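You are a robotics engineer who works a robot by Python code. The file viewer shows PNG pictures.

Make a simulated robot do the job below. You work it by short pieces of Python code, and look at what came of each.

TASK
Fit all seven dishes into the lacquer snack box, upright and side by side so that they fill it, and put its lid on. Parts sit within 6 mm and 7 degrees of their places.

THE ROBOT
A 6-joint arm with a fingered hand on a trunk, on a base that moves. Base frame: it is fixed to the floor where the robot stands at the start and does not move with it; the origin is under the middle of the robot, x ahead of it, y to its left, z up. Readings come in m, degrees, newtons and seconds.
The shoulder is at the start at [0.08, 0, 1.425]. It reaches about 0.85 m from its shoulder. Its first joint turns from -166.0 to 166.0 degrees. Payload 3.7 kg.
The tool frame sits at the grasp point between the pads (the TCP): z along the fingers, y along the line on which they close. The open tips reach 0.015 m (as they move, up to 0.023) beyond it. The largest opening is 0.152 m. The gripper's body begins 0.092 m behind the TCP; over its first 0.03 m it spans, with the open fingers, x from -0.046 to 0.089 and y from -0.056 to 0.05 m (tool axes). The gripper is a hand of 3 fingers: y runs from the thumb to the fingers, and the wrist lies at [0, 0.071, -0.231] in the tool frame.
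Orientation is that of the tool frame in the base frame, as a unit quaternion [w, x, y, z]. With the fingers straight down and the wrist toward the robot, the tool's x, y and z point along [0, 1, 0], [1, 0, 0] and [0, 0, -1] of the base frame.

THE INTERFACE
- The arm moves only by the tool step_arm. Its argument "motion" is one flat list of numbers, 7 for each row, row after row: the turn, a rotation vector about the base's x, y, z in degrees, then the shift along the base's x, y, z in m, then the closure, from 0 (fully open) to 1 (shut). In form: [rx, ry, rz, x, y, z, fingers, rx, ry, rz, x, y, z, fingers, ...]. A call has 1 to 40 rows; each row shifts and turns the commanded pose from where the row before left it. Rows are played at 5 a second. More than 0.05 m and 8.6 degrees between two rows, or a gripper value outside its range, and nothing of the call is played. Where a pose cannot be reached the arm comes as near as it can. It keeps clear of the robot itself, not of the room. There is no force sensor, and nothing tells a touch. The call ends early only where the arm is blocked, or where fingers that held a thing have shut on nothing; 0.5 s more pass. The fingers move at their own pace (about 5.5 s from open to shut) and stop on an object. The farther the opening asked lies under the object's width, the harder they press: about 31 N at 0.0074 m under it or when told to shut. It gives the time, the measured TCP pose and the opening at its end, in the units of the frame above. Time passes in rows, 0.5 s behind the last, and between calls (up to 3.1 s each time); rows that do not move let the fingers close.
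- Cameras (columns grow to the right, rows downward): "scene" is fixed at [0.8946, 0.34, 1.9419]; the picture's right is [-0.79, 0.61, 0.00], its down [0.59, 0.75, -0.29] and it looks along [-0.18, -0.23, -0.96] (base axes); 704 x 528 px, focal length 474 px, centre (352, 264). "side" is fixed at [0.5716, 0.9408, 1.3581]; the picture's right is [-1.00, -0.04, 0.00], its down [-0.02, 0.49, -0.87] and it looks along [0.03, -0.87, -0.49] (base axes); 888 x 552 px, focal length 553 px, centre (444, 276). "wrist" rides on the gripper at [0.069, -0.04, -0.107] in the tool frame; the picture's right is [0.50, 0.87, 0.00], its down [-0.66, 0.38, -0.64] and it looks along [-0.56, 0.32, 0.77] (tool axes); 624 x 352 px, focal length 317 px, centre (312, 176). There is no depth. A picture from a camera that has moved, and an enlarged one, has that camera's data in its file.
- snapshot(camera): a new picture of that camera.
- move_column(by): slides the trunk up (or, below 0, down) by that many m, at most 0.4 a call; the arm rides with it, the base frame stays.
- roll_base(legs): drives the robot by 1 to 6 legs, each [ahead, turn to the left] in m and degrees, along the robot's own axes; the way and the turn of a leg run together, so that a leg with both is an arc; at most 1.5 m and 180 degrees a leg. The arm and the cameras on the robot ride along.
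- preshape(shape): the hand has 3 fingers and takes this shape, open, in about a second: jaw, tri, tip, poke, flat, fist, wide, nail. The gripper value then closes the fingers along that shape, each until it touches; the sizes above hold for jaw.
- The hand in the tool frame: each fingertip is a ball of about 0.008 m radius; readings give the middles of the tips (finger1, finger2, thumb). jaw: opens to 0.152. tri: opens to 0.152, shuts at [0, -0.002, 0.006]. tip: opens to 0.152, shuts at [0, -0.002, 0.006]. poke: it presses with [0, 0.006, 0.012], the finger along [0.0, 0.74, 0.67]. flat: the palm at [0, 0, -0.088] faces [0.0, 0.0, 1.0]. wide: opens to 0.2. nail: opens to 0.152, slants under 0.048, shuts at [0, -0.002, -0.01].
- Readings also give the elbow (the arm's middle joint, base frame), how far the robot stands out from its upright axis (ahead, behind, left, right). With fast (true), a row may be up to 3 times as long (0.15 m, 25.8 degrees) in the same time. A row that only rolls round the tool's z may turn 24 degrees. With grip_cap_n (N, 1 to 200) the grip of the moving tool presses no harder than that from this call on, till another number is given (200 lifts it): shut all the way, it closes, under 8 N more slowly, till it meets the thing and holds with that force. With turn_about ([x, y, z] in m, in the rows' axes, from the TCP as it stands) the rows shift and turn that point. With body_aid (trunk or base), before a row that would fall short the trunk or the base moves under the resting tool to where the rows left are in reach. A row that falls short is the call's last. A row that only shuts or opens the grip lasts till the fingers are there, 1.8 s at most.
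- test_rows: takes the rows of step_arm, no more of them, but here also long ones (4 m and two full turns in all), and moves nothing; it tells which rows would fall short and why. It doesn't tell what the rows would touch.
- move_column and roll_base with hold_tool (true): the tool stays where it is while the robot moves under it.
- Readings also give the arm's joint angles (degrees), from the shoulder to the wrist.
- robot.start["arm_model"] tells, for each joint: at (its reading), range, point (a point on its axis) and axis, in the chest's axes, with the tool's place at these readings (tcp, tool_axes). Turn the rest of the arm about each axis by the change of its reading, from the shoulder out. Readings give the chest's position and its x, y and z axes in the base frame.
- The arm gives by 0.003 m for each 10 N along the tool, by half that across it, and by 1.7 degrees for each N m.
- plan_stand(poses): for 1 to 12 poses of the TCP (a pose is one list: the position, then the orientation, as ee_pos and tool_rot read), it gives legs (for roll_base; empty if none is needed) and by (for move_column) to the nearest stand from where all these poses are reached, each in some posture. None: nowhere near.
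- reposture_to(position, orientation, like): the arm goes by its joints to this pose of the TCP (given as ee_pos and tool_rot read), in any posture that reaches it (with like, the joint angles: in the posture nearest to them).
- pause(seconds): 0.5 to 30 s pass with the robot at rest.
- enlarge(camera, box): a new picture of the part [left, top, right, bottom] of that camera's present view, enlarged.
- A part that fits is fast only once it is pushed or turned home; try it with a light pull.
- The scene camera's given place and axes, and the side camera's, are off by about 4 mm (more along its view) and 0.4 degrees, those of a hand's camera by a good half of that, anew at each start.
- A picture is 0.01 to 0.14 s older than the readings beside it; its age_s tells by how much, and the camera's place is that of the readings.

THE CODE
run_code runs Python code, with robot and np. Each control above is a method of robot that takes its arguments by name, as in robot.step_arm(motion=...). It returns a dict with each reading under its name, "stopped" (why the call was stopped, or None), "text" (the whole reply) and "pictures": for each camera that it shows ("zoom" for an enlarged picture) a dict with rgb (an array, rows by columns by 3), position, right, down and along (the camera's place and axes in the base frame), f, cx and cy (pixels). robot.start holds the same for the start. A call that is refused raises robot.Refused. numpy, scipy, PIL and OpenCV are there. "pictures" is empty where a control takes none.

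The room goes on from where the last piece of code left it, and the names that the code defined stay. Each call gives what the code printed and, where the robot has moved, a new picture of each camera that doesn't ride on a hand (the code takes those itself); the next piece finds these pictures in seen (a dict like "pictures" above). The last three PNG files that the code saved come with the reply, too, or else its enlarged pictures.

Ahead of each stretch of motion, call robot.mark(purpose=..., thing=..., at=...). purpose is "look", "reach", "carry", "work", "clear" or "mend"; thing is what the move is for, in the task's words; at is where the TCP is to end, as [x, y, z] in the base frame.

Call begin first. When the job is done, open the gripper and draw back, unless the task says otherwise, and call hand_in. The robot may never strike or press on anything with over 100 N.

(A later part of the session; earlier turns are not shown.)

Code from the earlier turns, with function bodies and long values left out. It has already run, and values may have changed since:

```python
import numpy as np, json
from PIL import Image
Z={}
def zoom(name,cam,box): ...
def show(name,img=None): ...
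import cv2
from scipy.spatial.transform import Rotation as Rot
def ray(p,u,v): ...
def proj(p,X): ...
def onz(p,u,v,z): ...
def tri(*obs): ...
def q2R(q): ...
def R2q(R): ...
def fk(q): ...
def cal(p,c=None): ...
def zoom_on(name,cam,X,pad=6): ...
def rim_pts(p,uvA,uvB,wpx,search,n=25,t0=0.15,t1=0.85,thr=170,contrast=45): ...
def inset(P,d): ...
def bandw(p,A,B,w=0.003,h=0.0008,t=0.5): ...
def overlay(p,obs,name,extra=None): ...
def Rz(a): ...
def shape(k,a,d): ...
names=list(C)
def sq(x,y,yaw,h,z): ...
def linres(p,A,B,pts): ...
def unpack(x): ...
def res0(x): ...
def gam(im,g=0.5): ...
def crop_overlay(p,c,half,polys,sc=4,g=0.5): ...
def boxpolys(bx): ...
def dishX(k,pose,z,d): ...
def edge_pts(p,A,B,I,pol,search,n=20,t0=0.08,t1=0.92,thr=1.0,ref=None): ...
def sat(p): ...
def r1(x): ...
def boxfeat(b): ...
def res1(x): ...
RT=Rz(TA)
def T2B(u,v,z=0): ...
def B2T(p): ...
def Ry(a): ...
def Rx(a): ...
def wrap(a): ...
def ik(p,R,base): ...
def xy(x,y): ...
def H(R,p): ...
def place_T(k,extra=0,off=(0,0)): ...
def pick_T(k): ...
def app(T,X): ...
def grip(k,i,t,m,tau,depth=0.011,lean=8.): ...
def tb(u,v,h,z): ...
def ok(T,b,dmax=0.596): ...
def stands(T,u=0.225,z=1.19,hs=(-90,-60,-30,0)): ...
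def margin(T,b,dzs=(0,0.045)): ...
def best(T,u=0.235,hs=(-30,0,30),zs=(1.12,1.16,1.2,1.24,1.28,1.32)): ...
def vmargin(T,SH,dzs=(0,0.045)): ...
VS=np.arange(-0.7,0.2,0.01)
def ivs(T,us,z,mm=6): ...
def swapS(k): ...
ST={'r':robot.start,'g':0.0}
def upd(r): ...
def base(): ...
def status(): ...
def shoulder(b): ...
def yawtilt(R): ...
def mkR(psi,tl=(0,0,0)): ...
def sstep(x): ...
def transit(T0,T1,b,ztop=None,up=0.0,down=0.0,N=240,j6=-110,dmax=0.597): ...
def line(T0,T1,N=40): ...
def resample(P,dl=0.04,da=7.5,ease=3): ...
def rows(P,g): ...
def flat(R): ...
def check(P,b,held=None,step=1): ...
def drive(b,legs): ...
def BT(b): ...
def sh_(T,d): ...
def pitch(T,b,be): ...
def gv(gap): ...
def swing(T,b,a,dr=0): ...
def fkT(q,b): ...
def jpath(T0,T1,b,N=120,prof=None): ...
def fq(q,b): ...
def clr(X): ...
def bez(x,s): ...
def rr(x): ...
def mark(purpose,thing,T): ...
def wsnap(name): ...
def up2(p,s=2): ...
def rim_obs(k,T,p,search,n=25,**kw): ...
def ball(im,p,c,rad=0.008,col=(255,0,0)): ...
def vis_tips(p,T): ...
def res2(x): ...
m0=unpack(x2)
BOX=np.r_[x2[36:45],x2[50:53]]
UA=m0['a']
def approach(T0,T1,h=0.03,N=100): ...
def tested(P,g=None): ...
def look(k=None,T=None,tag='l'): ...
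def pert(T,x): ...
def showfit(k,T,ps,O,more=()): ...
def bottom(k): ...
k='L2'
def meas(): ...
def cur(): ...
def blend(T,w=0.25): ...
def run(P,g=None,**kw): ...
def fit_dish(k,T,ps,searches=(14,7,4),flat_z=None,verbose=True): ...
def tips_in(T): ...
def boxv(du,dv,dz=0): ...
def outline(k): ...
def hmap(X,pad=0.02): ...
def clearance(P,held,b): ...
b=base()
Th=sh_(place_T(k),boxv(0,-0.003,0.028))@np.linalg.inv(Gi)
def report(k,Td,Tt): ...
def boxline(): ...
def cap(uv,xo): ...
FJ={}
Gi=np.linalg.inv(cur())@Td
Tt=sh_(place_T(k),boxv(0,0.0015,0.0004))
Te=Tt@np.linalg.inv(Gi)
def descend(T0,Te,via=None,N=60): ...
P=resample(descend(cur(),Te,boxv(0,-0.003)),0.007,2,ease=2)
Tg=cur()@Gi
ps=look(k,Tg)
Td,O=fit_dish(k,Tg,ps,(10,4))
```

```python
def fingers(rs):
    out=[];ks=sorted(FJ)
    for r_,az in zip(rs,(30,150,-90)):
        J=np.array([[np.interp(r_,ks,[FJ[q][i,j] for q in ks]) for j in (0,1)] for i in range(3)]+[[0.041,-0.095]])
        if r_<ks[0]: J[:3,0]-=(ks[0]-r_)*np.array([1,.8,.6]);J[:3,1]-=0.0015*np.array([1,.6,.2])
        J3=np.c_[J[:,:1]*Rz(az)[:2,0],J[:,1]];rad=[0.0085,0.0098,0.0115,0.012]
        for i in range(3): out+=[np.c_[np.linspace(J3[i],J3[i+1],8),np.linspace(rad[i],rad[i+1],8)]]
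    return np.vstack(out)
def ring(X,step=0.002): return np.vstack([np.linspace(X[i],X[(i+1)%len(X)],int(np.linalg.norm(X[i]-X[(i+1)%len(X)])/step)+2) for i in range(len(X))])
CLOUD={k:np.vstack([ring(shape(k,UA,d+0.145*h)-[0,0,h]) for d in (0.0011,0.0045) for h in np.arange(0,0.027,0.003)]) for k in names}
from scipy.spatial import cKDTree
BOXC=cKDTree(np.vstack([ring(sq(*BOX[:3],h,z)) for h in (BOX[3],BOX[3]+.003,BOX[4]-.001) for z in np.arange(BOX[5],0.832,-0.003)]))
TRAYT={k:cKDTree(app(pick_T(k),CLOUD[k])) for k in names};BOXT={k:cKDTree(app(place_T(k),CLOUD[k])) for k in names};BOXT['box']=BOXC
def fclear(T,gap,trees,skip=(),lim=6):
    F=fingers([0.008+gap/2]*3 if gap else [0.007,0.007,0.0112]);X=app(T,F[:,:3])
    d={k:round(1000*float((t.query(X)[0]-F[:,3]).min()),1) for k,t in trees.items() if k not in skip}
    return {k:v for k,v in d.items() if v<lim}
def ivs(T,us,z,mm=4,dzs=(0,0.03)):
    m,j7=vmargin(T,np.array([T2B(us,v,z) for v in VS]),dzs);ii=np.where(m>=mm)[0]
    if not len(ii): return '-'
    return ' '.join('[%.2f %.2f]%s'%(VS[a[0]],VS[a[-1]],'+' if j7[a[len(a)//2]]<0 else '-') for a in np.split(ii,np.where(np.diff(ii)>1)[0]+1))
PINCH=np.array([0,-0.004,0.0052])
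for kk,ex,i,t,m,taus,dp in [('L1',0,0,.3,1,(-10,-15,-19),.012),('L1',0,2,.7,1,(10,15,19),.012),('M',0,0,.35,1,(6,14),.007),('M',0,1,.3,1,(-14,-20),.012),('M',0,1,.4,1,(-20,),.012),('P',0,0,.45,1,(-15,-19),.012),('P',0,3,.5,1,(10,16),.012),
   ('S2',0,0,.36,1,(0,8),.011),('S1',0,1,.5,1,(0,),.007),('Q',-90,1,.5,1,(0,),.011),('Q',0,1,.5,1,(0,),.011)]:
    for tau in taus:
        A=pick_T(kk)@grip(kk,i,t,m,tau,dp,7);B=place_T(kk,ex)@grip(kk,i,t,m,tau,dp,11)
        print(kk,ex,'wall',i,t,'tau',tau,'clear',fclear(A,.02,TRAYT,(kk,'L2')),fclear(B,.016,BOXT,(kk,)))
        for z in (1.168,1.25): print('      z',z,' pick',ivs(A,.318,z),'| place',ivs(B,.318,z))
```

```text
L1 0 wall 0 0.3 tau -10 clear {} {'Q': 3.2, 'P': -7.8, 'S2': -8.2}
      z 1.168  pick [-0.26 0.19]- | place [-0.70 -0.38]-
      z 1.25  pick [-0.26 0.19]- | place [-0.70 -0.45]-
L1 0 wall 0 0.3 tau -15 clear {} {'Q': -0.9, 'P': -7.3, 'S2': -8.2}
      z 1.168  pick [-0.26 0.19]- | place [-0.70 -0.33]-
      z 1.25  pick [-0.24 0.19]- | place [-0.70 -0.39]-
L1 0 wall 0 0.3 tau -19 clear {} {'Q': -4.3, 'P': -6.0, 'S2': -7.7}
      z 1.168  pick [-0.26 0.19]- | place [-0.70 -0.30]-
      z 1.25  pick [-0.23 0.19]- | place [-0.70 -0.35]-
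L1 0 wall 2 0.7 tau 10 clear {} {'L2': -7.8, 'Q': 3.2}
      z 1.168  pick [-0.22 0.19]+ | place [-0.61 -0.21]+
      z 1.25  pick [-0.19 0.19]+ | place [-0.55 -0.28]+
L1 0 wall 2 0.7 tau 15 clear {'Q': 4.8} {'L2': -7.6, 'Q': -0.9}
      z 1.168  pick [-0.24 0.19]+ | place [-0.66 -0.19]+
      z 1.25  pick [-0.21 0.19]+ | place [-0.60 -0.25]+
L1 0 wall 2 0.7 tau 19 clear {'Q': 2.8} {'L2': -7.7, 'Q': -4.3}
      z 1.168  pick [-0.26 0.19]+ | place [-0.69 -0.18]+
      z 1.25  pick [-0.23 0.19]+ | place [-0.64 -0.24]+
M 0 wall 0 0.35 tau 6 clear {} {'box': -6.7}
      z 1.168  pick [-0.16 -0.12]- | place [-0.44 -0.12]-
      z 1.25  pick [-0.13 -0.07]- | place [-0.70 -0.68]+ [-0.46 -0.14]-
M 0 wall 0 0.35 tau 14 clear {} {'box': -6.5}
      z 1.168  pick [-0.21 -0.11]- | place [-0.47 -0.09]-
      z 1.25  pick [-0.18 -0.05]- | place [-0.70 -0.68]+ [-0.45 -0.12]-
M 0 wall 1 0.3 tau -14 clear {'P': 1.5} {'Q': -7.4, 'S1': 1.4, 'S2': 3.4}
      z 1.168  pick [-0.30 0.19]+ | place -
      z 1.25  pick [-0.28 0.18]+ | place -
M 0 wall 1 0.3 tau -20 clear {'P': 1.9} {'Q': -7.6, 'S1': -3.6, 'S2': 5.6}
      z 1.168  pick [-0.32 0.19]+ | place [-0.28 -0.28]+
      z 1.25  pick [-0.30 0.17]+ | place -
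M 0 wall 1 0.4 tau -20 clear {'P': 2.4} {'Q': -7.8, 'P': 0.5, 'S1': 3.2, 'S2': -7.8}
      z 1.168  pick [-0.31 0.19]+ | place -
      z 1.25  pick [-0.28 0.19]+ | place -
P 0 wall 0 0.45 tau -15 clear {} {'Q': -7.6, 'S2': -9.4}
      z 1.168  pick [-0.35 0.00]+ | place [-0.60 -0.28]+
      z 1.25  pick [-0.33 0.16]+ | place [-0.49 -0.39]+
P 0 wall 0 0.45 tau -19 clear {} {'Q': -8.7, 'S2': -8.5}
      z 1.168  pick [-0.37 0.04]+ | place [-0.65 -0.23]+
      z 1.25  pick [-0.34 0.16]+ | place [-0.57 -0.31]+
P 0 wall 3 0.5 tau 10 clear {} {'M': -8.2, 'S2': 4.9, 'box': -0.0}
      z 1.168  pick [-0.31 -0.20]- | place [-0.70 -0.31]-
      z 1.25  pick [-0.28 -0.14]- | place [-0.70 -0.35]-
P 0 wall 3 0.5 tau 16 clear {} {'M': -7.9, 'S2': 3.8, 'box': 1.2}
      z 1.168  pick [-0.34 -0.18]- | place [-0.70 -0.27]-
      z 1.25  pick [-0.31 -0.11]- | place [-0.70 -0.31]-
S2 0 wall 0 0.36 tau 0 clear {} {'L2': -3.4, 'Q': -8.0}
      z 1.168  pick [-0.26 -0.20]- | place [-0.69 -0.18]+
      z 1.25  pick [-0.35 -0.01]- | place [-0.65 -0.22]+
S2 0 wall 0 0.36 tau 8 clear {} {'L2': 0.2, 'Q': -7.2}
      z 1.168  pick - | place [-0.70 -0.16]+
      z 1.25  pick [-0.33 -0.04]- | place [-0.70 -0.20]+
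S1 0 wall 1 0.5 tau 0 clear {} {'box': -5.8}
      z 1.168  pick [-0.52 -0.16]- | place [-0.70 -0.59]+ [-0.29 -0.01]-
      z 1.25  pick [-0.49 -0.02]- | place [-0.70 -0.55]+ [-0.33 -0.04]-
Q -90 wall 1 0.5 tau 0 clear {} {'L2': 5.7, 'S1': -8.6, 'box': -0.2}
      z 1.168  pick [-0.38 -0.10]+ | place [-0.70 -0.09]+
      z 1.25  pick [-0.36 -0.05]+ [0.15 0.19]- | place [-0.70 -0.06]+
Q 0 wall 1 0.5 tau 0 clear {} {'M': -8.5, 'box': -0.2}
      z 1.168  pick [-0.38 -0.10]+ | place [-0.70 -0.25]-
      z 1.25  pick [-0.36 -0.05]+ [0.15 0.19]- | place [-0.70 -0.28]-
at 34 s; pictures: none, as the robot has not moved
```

```python
w=cal(Z['w0']);foot=B2T(onz(w,556/2,349/2,0));print('leg',foot,[[B2T(onz(w,u/2,v/2,z))[:2] for u,v in [(553,390),(712,0)]] for z in (0.10,0.13)])
def slope(T):
    n=T[:3,1].copy();n[2]=0;n/=np.linalg.norm(n);return np.array([0,0,1])+0.145*n
def release_rows(T,g1=0.014,g2=0.02,h=0.03):
    d=slope(T);P=[T,T]+[sh_(T,d*x) for x in (0.004,0.011,0.02,h)]
    return P,[gv(g1),gv(g2),gv(g2),gv(g2),gv(g2)]
def reach_rows(T0,Tp,b,ztop=0.94,gap=0.026,dl=0.042,da=8,h=0.03):
    d=slope(Tp);path=transit(T0,sh_(Tp,d*h),b,ztop=ztop,up=0.012,down=0.012)
    P=resample(path,dl,da,ease=1)+[sh_(Tp,d*x) for x in (0.019,0.010,0.004,0.001,0,0)]
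    g=[gv(gap)]*(len(P)-6)+[gv(0.018)]*4+[1]
    return P,g
FO=fingers([0.021]*3);FO=FO[:,:3]
b=base();Pr,gr=release_rows(cur())
Tp=pick_T('L1')@grip('L1',0,.3,1,-17,0.0115,8)
Pa,ga=reach_rows(Pr[-1],Tp,b);P=Pr+Pa[1:];g=gr+ga;check(P,b,step=3);clearance(P,FO,b);tested(P,g)
print([fclear(T,0.152*(1-x),{'L1':TRAYT['L1']},lim=99) for T,x in zip(P[-7:-1],g[-7:-1])])
tr={'L2':cKDTree(app(Td,CLOUD['L2'])),'box':BOXC};print([fclear(T,0.152*(1-x),tr,lim=99) for T,x in zip(P[1:6],g[:5])])
Tpl=place_T('L1')@grip('L1',0,.3,1,-17,0.0115,12)
for v in (-0.28,-0.29,-0.30):
    SH=np.array([T2B(.33,v,1.168)]);SH2=np.array([T2B(.33,v,1.25)])
    print(v,'L1',vmargin(Tpl,SH),'M',[vmargin(place_T('M')@grip('M',1,.3,1,-19,.0115,l),SH,(0,.03)) for l in (6,10)],'P',vmargin(place_T('P')@grip('P',0,.45,1,-15,.0115,10),SH),vmargin(pick_T('P')@grip('P',0,.45,1,-15,.0115,8),SH),'Mpick',vmargin(pick_T('M')@grip('M',1,.3,1,-19,.0115,8),SH),'S1',vmargin(place_T('S1')@grip('S1',1,.5,1,0,.007,9),SH2))
```

```text
leg [ 0.5511 -0.719   0.    ] [[array([ 0.5569, -0.7274]), array([ 0.5471, -0.0861])], [array([ 0.551 , -0.6996]), array([ 0.5416, -0.0822])]]
0 uvz [ 0.896 -0.443  0.853] tilt 24 q [ 22.  62.  38.  51. -77.  86.] D 0.594 elz 1.04 
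3 uvz [ 0.895 -0.444  0.864] tilt 24 q [ 22.  62.  40.  51. -79.  88.] D 0.592 elz 1.04 
6 uvz [ 0.896 -0.437  0.898] tilt 24 q [ 22.  63.  46.  50. -83.  94.] D 0.583 elz 1.04 
9 uvz [ 0.922 -0.327  0.934] tilt 23 q [ 11.  57.  68.  43. -88. 112.] D 0.541 elz 1.01 
12 uvz [ 0.928 -0.208  0.94 ] tilt 22 q [ -2.  52.  82.  34. -90. 126.] D 0.503 elz 0.98 
15 uvz [ 0.911 -0.089  0.94 ] tilt 21 q [-15.  48.  93.  25. -93. 137.] D 0.468 elz 0.96 
18 uvz [0.87  0.021 0.925] tilt 20 q [-29.  43. 102.  14. -94. 147.] D 0.440 elz 0.94 
21 uvz [0.829 0.09  0.874] tilt 19 q [-39.  35. 104.   6. -89. 152.] D 0.430 elz 0.91 
24 uvz [0.832 0.093 0.848] tilt 19 q [-40.  32. 102.   6. -84. 152.] D 0.439 elz 0.90 
27 uvz [0.832 0.093 0.844] tilt 19 q [-40.  32. 101.   6. -83. 152.] D 0.440 elz 0.90 
clear mm [-9, -9, -5, 1, 10, 20, 34, 49, 56, 61, 66, 57, 67, 67, 67, 67, 75, 71, 60, 44, 24, 9, -1, -10, -16, -19, -20, -20] elbow -0.020 max joint step [5. 3. 0. 9. 4. 2. 7.] J6 min -94 J7 max 152
[{'L1': 9.5}, {'L1': 4.6}, {'L1': 2.6}, {'L1': 2.5}, {'L1': 2.5}, {'L1': 2.5}]
[{'L2': -0.1, 'box': 9.8}, {'L2': 1.3, 'box': 11.7}, {'L2': 1.4, 'box': 17.6}, {'L2': 1.3, 'box': 25.2}, {'L2': 6.1, 'box': 33.7}]
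-0.28 L1 (array([2.6484]), array([101.156])) M [(array([1.5164]), array([-74.3527])), (array([2.4269]), array([-72.9393]))] P (array([13.1644]), array([-107.0437])) (array([24.6604]), array([-122.567])) Mpick (array([36.0197]), array([-119.7082])) S1 (array([8.643]), array([163.357]))
-0.29 L1 (array([5.8909]), array([103.41])) M [(array([0.3743]), array([-74.3757])), (array([1.2603]), array([-73.0455]))] P (array([15.0519]), array([-107.0439])) (array([25.9798]), array([-121.2093])) Mpick (array([30.2967]), array([-118.1662])) S1 (array([7.5948]), array([164.4052]))
-0.3 L1 (array([9.0405]), array([105.3997])) M [(array([-0.7284]), array([-74.3424])), (array([0.1371]), array([-73.0826]))] P (array([16.8276]), array([-106.9855])) (array([27.3779]), array([-119.7872])) Mpick (array([24.2026]), array([-116.4949])) S1 (array([6.55]), array([165.45]))
at 34 s; pictures: scene, side
```

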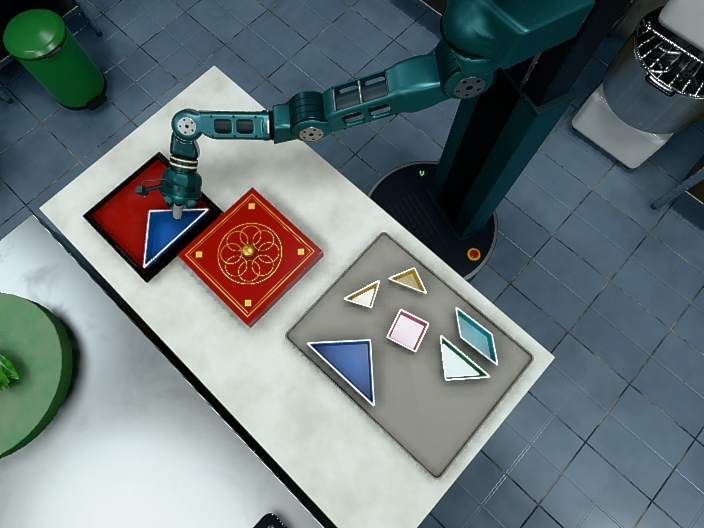

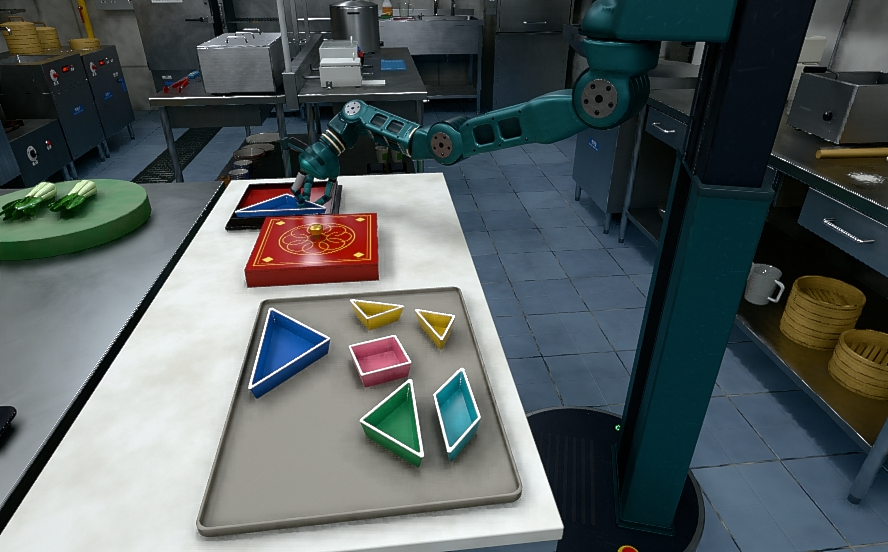

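```python
PLACED={}
def seat(k,Tg,Tt):
    X=app(Tg,shape(k,UA,0));ps=[zoom_on('t1','side',X,8),zoom_on('t2','scene',X,8)]
    T,O=fit_dish(k,Tg,ps,(8,4),verbose=False);print(k,'seated:',end=' ');report(k,T,Tt);PLACED[k]=T;return T
mark('clear','large blue triangular dish',Pr[-1]);run(Pr,gr);seat('L2',Td,place_T('L2'))
k='L1';Pa,ga=reach_rows(cur(),Tp,base());mark('reach','second large blue triangular dish',Tp);run(Pa,ga)
ps=look(k,pick_T(k));Td,O=fit_dish(k,pick_T(k),ps,(20,10,4));showfit(k,Td,ps,O);print(app(Td,bottom(k))[:,2],tips_in(Td)[:,2])
```

```text
rows 5 end error mm [-0.3  0.8  0.3] deg 0.31
t 36.4 tcp [0.9498, -0.3045, 0.8837] q [22.9, 62.6, 0.0, 42.8, 50.9, -81.2, 90.1] gap 0.0195 tips [[0.016, 0.0084, 0.0059], [-0.0155, 0.0092, 0.0061], [0.0002, -0.0182, 0.0062]] base uvh z [ 0.241  -0.0588] -18.71 1.1679 out [0.79, 0.268, 0.304, 0.304]
L2 seated: offset from place mm (u,v,z) [1.  2.2 0.5] rot deg [-0.3 -0.   0.1] bottom z [0.8333 0.8328 0.8329]
rows 22 end error mm [-0.6 -0.3  4.5] deg 0.50
t 41.7 tcp [0.8079, 0.2183, 0.8485] q [-39.5, 32.3, 0.0, 101.9, 6.7, -83.7, 151.8] gap 0.0167 tips [[0.0062, 0.0029, 0.001], [-0.0051, 0.0028, 0.0006], [0.0007, -0.0113, 0.0031]] base uvh z [ 0.2407 -0.0595] -18.71 1.1681 out [0.575, 0.268, 0.393, 0.304]
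L1 pts {'wrist': [(0, 18), (1, 5), (2, 14)], 'side': [(0, 10), (1, 25), (2, 25)], 'scene': [(0, 8), (1, 25), (2, 24)]} median res 0.17 pos [0.8437 0.2571 0.8511] yaw -170.2 tilt 0.2 tool seen-cmd mm [ 1.8 -0.3  2.8]
[0.8233 0.8231 0.8237] [-0.0026 -0.0055 -0.0041]
at 42 s; pictures: scene, side, a.png, b.png, c.png
```

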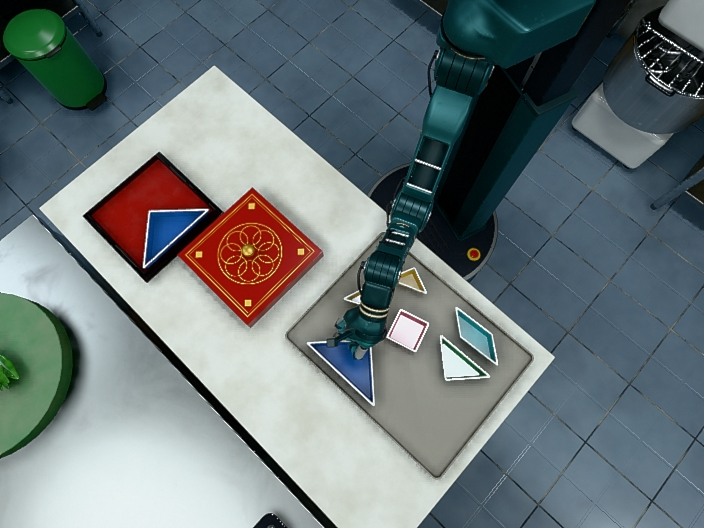

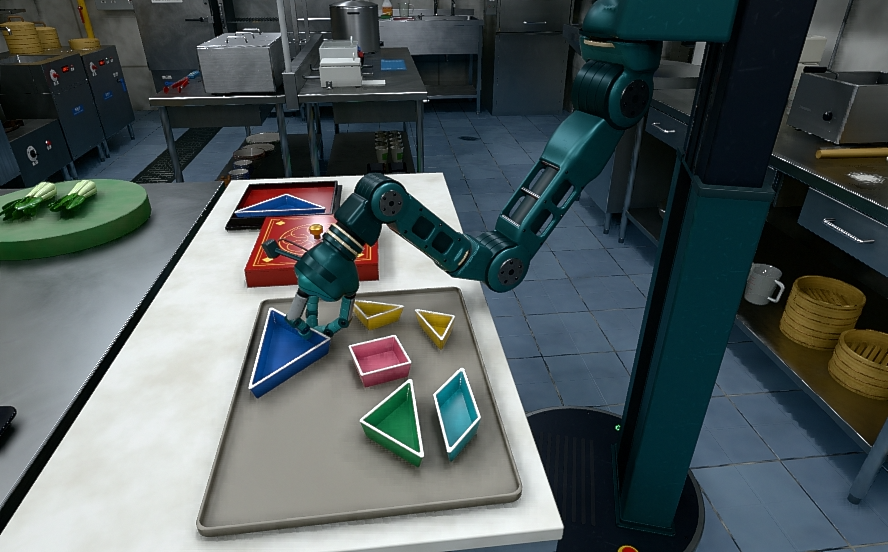

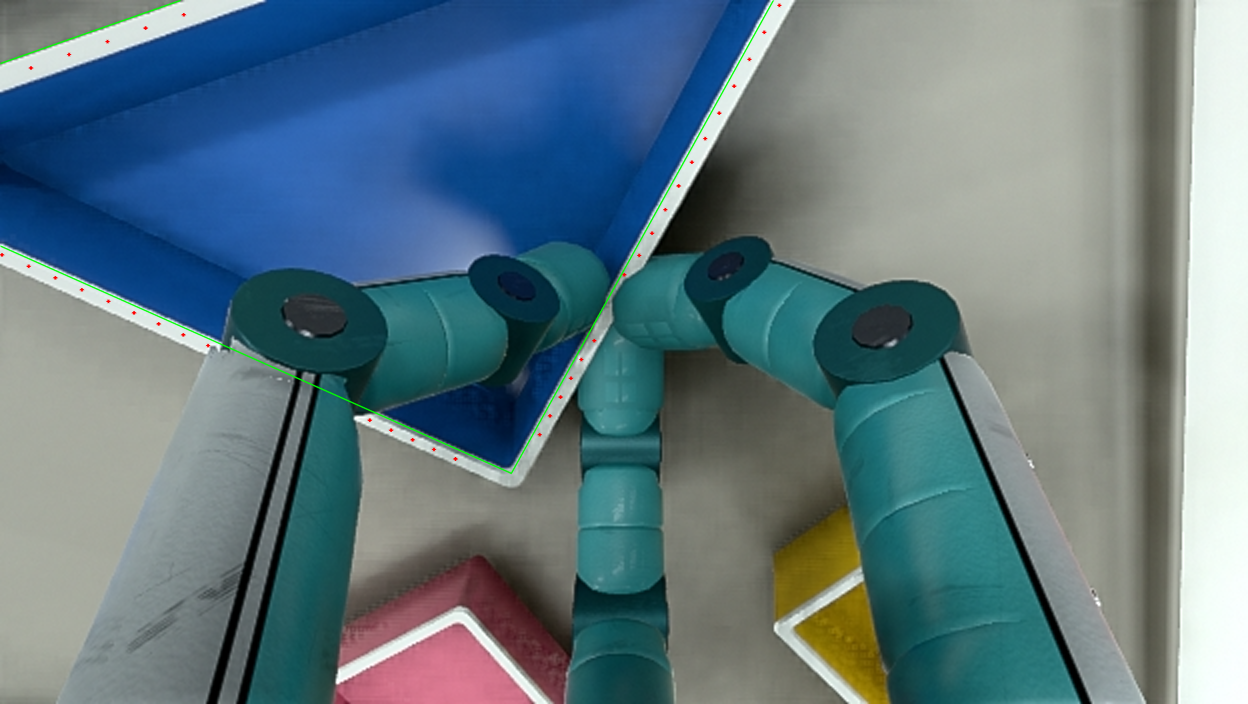

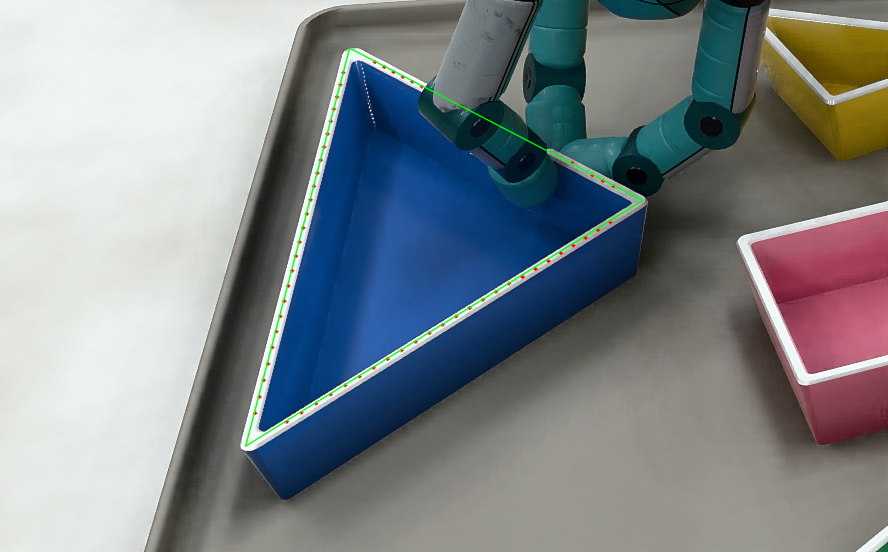

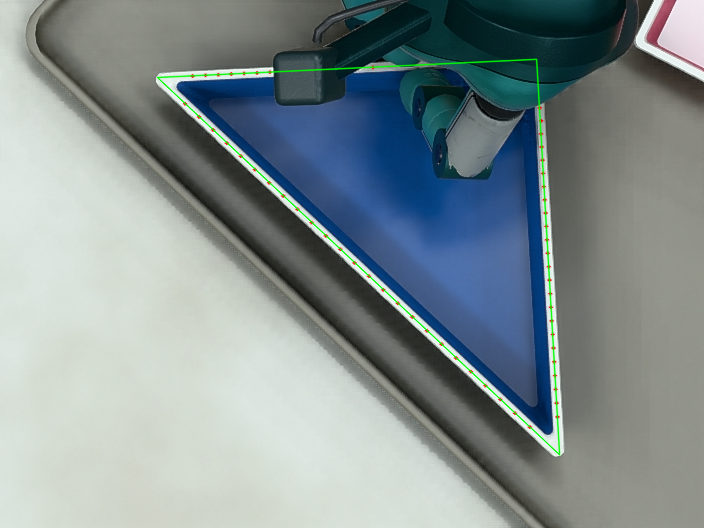

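```python
print(ST['r']['text']);print(ik(Tp[:3,3],Tp[:3,:3],base()),B2T(ST['r']['elbow']))
print(fq(np.array(ST['r']['joint angles']),base())[:3,3],Tp[:3,3],ST['Tfit'][:3,3])
n=np.array([.7071,.7071,0]);print(tips_in(Td)@n)
p=zoom_on('t','side',np.array([ST['r']['elbow']])-[0,0,0.03]);Image.fromarray(gam(p['rgb'],.7)).save('a.png')
p=zoom_on('t','side',app(cur(),[[0,0,0]]));im=gam(p['rgb'],.7)
for t in app(meas(),ST['r']['fingertips']): ball(im,p,t)
Image.fromarray(cv2.resize(im[100:450,250:700],None,fx=2.5,fy=2.5,interpolation=cv2.INTER_CUBIC)).save('b.png')
```

```text
clock: 41.7
ee_pos: [0.8079, 0.2183, 0.8485]
tool_rot: [-0.025, 0.937, -0.307, 0.163]
finger_gap: 0.0167
shape: jaw
fingertips: [[0.0062, 0.0029, 0.001], [-0.0051, 0.0028, 0.0006], [0.0007, -0.0113, 0.0031]]
joint angles: [-39.5, 32.3, 0.0, 101.9, 6.7, -83.7, 151.8]
elbow: [0.5087, 0.069, 0.898]
joints allow a turn about the tool's z of: [20.0, -70.0]
trunk travel left (down, up): [-0.528, 0.312]
robot x, y, heading: [0.2476, -0.019, -10.0]
stands out: [0.575, 0.268, 0.393, 0.304]
chest position: [0.247, -0.0222, 1.1681]
chest axes: [[0.9849, -0.173, 0.0009], [0.173, 0.9849, 0.0007], [-0.001, -0.0005, 1.0]]
(array([-39.7231,  32.232 ,   0.    , 101.226 ,   6.329 , -83.2798, 152.004 ]), np.float64(0.44107156483527243), array([0.5096, 0.069 , 0.898 ])) [ 0.5133 -0.0092  0.898 ]
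[0.8086 0.2176 0.8477] [0.8085 0.2186 0.844 ] [0.8101 0.2183 0.8479]
[0.0541 0.0536 0.0396]
at 42 s; pictures: a.png, b.png
```

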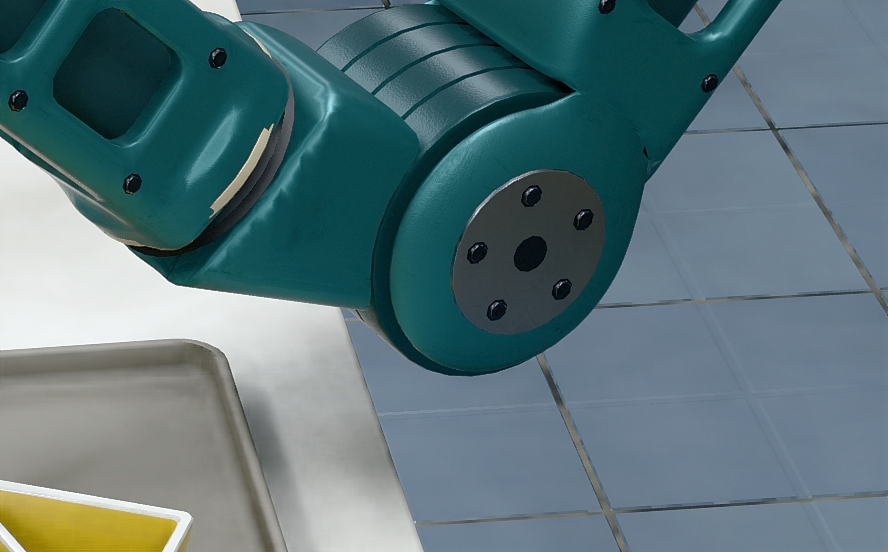

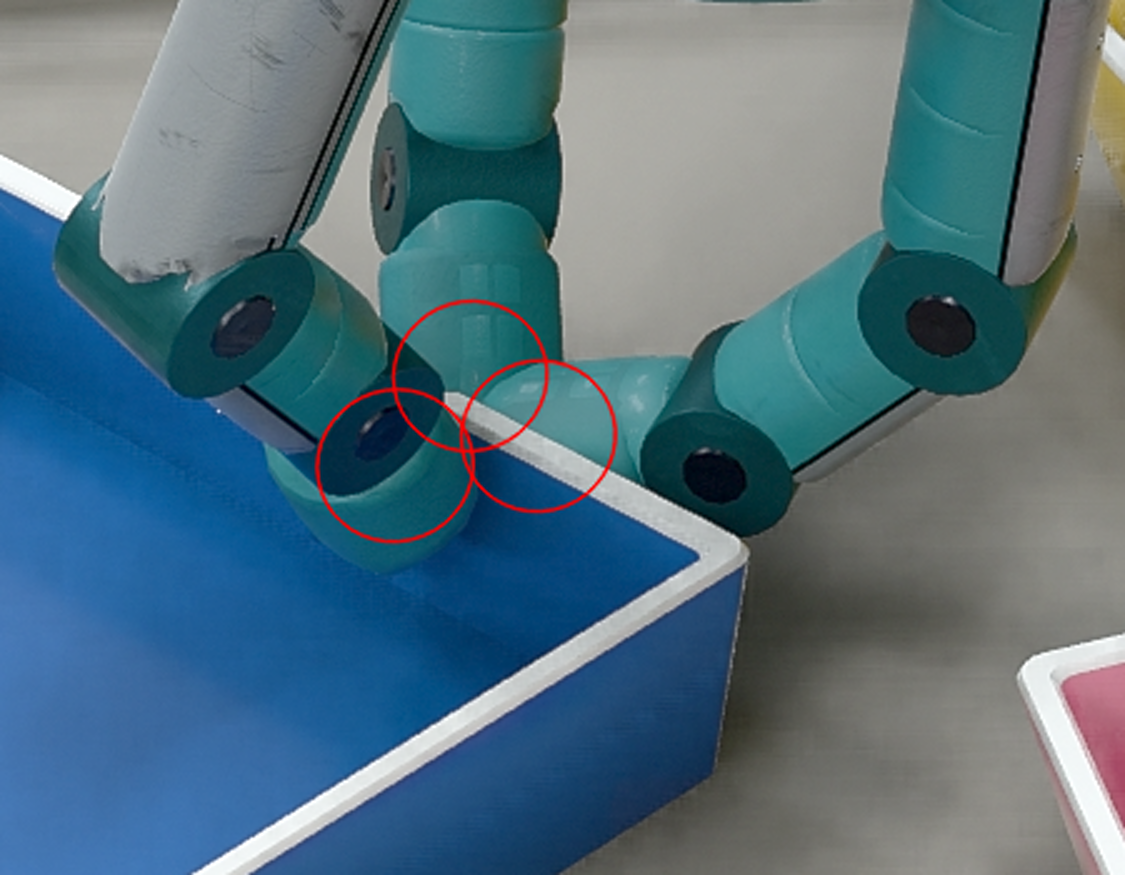

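```python
ST['cmd']=Tp.copy();mark('mend','second large blue triangular dish',Tp)
run([cur(),cur()],[gv(0.018)])
ps=look(k,pick_T(k));Td,O=fit_dish(k,pick_T(k),ps,(10,4));print(tips_in(Td)[:,2],tips_in(Td)@n);overlay(ps[0],O,'a')
```

```text
rows 1 end error mm [-0.3 -0.3  0.8] deg 0.27
t 42.4 tcp [0.8082, 0.2183, 0.8448] q [-39.5, 32.2, 0.0, 101.7, 6.7, -83.6, 151.8] gap 0.0187 tips [[0.0083, 0.0043, 0.0015], [-0.0074, 0.0039, 0.0022], [-0.0004, -0.0138, 0.0044]] base uvh z [ 0.2412 -0.0583] -18.71 1.1668 out [0.576, 0.268, 0.395, 0.304]
L1 pts {'wrist': [(0, 20), (1, 4), (2, 12)], 'side': [(0, 14), (1, 25), (2, 25)], 'scene': [(0, 10), (1, 25), (2, 23)]} median res 0.19 pos [0.8438 0.2572 0.8511] yaw -170.2 tilt 0.2 tool seen-cmd mm [ 1.6 -1.5  0.5]
[-0.0059 -0.0111 -0.0087] [0.0566 0.0555 0.0379]
at 42 s; pictures: scene, side, a.png
```

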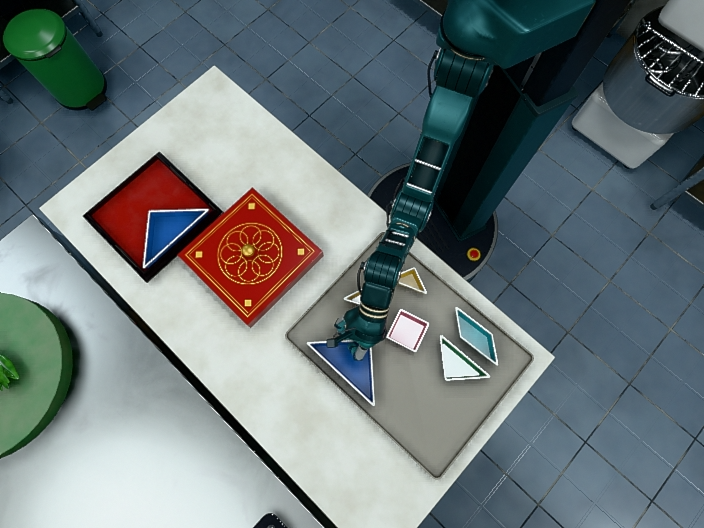

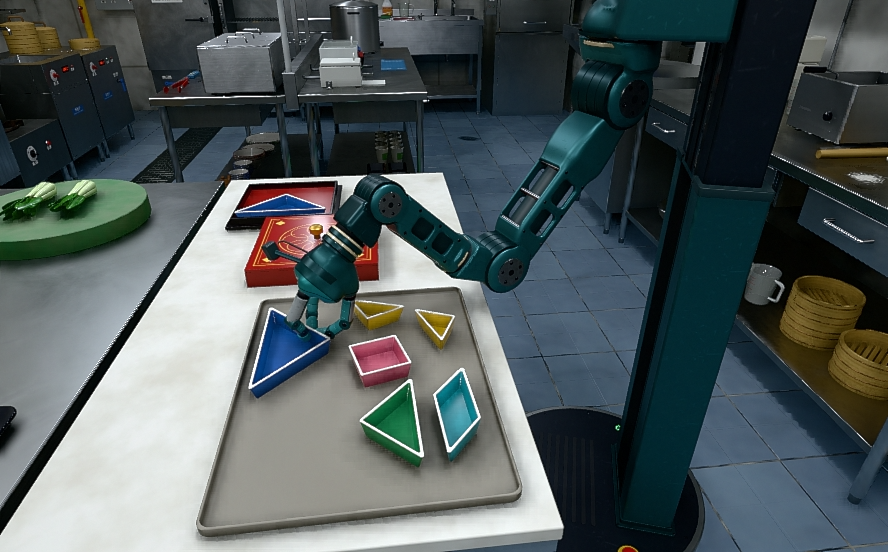

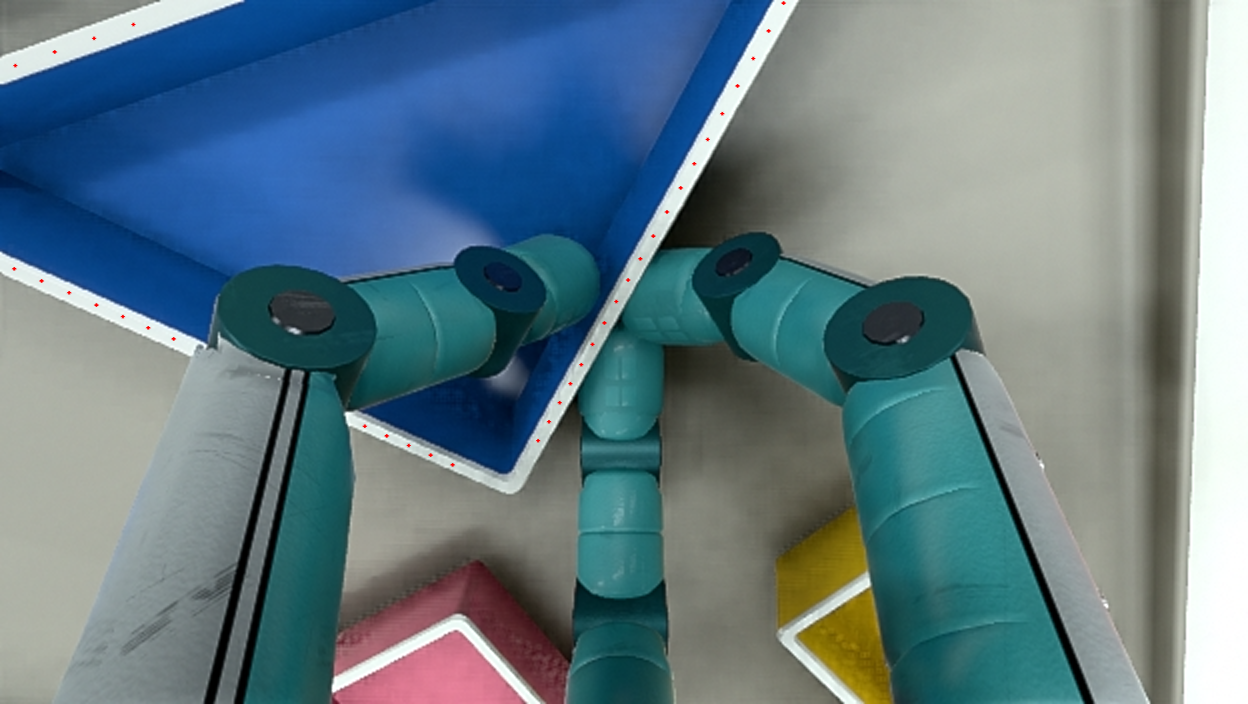

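```python
for i in range(2):
    upd(robot.pause(seconds=0.5));status()
```

```text
t 42.9 tcp [0.8081, 0.2183, 0.8448] q [-39.5, 32.1, 0.0, 101.7, 6.7, -83.6, 151.8] gap 0.018 tips [[0.0066, 0.0042, 0.0019], [-0.0074, 0.0039, 0.0022], [-0.0004, -0.0138, 0.0044]] base uvh z [ 0.241  -0.0583] -18.71 1.1669 out [0.576, 0.268, 0.394, 0.304]
t 43.4 tcp [0.8082, 0.2183, 0.8446] q [-39.5, 32.1, 0.0, 101.6, 6.7, -83.5, 151.8] gap 0.0181 tips [[0.0066, 0.0042, 0.0019], [-0.0074, 0.0039, 0.0022], [-0.0004, -0.0138, 0.0044]] base uvh z [ 0.2411 -0.0584] -18.71 1.1669 out [0.576, 0.268, 0.394, 0.304]
at 43 s; pictures: scene, side
```

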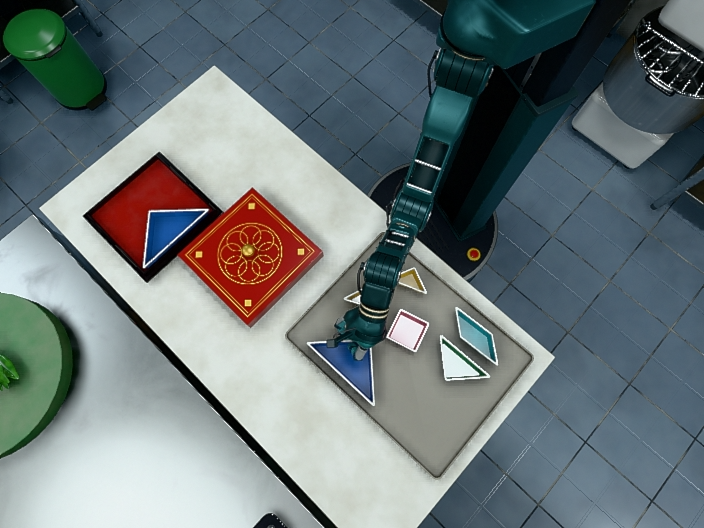

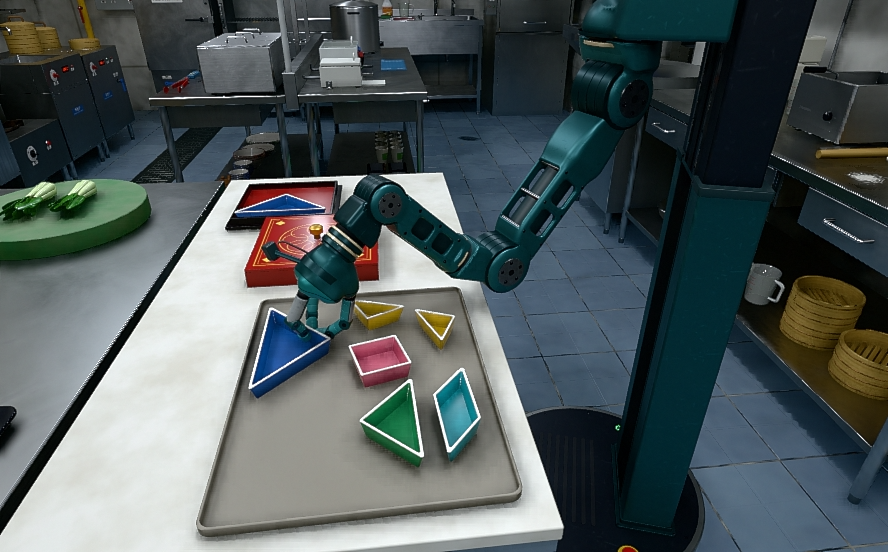

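```python
Tp2=sh_(cur(),-0.0015*slope(cur()));mark('mend','second large blue triangular dish',Tp2)
run([cur(),cur()],[gv(0.023)])
run([cur(),Tp2,Tp2],[gv(0.018),1],grip_cap_n=12)
upd(robot.pause(seconds=0.7));status()
ps=look(k,pick_T(k));Td,O=fit_dish(k,pick_T(k),ps,(14,8,4));print(app(Td,bottom(k))[:,2],tips_in(Td)[:,2],tips_in(Td)@n);overlay(ps[0],O,'a')
```

```text
rows 1 end error mm [ 0.3  0.  -1.1] deg 0.14
t 44.0 tcp [0.8087, 0.2186, 0.8431] q [-39.5, 32.1, 0.0, 101.5, 6.7, -83.5, 151.8] gap 0.0237 tips [[0.0074, 0.0042, 0.0008], [-0.0071, 0.0037, 0.0012], [0.0004, -0.0137, 0.0026]] base uvh z [ 0.2415 -0.0583] -18.71 1.1669 out [0.576, 0.268, 0.396, 0.304]
rows 2 end error mm [-0.5  0.5 -1.5] deg 0.23
t 44.8 tcp [0.808, 0.2192, 0.8412] q [-39.5, 32.0, 0.0, 101.4, 6.7, -83.3, 151.8] gap 0.0183 tips [[0.0069, 0.0037, 0.0013], [-0.0053, 0.004, 0.0017], [0.0004, -0.0137, 0.0026]] base uvh z [ 0.2416 -0.0581] -18.71 1.1669 out [0.576, 0.268, 0.395, 0.304]
t 45.5 tcp [0.809, 0.2191, 0.844] q [-39.5, 32.0, 0.0, 101.4, 6.7, -83.4, 151.8] gap 0.0157 tips [[0.006, 0.0039, 0.003], [-0.0053, 0.004, 0.0017], [-0.0004, -0.0131, 0.0033]] base uvh z [ 0.2415 -0.0582] -18.71 1.1669 out [0.576, 0.268, 0.394, 0.304]
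L1 pts {'wrist': [(0, 20), (1, 4), (2, 13)], 'side': [(0, 14), (1, 25), (2, 25)], 'scene': [(0, 10), (1, 25), (2, 23)]} median res 0.16 pos [0.8433 0.2568 0.8511] yaw -170.3 tilt 0.2 tool seen-cmd mm [ 2.4 -1.5  1.7]
[0.8234 0.8232 0.8237] [-0.0087 -0.0108 -0.0085] [0.0547 0.0546 0.0376]
at 45 s; pictures: scene, side, a.png
```

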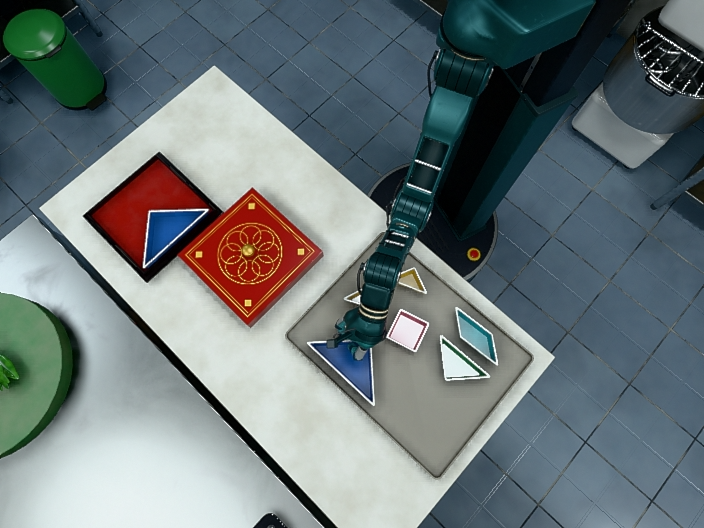

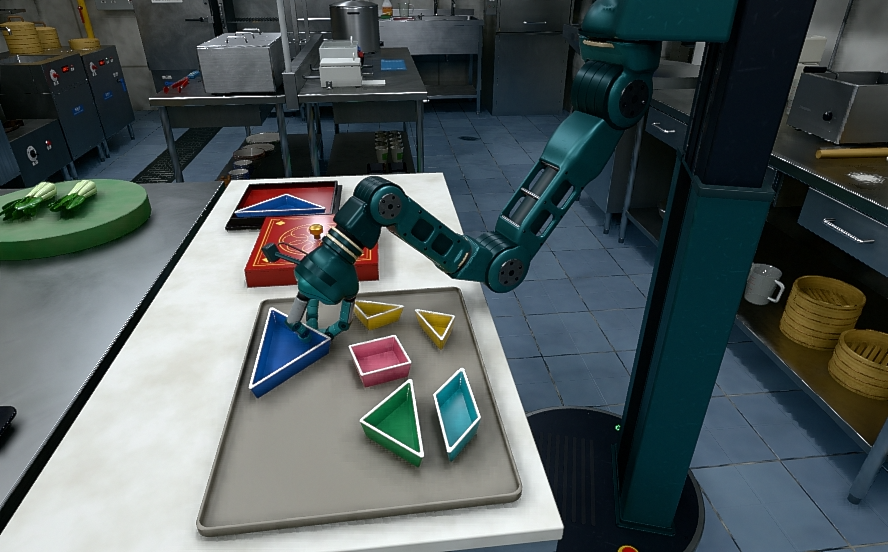

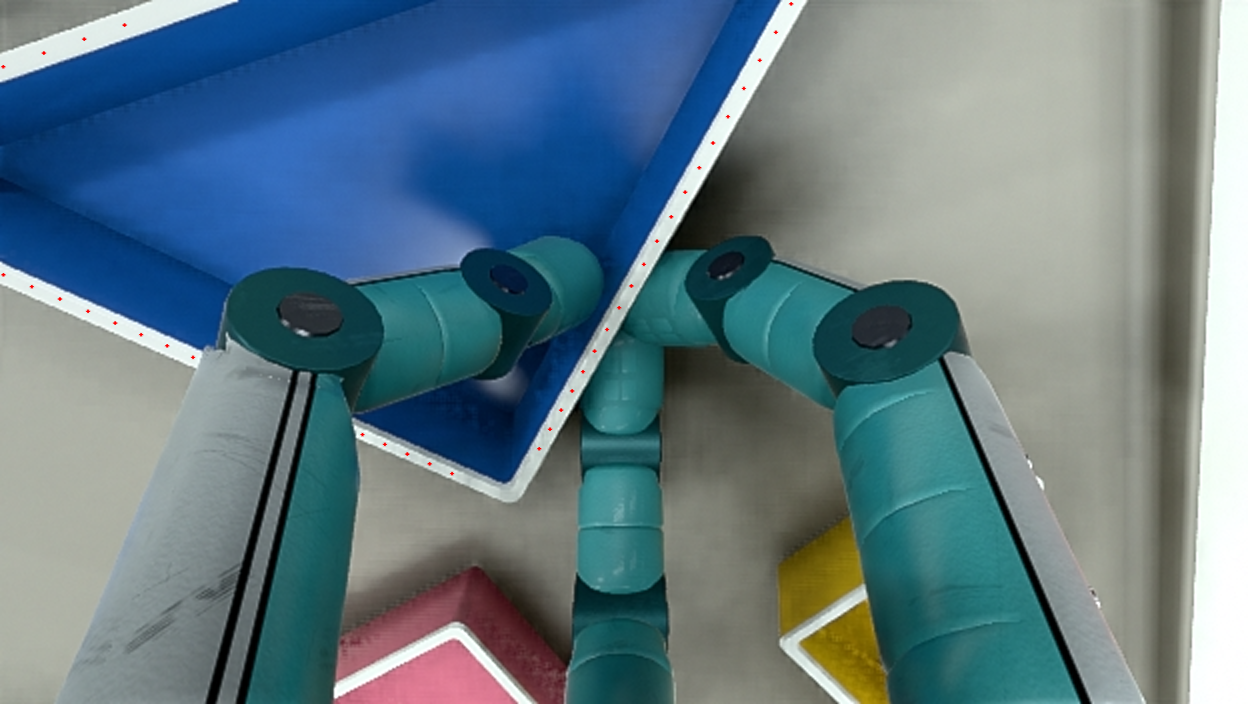

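```python
Gi=np.linalg.inv(cur())@Td
mark('carry','second large blue triangular dish',place_T(k)@np.linalg.inv(Gi))
P=resample(line(cur(),sh_(cur(),[0,0,0.03])),0.008,ease=2);run(P)
Tg=cur()@Gi;ps=look(k,sh_(Tg,[0,0,-0.005]));Td,O=fit_dish(k,Tg,ps,(40,20,10,4));showfit(k,Td,ps[:2],O);print(app(Td,bottom(k))[:,2],tips_in(Td)[:,2],tips_in(Td)@n)
```

```text
rows 6 end error mm [ 0.6 -1.   0.1] deg 0.29
t 47.1 tcp [0.809, 0.2179, 0.8724] q [-39.5, 35.3, 0.0, 103.0, 6.6, -88.4, 152.3] gap 0.014 tips [[0.006, 0.0039, 0.003], [-0.0061, 0.0039, 0.0035], [0.0004, -0.014, 0.0048]] base uvh z [ 0.2418 -0.0582] -18.71 1.1669 out [0.577, 0.268, 0.394, 0.304]
L1 pts {'wrist': [(0, 20), (1, 8), (2, 16)], 'side': [(0, 12), (1, 25), (2, 25)], 'scene': [(0, 13), (1, 25), (2, 24)]} median res 0.18 pos [0.848  0.2569 0.8673] yaw -174.0 tilt 16.1 tool seen-cmd mm [ 3.3 -2.1  0. ]
[0.8577 0.8419 0.8234] [-0.0108 -0.016  -0.0078] [0.0565 0.0554 0.0389]
at 47 s; pictures: scene, side, a.png, b.png
```

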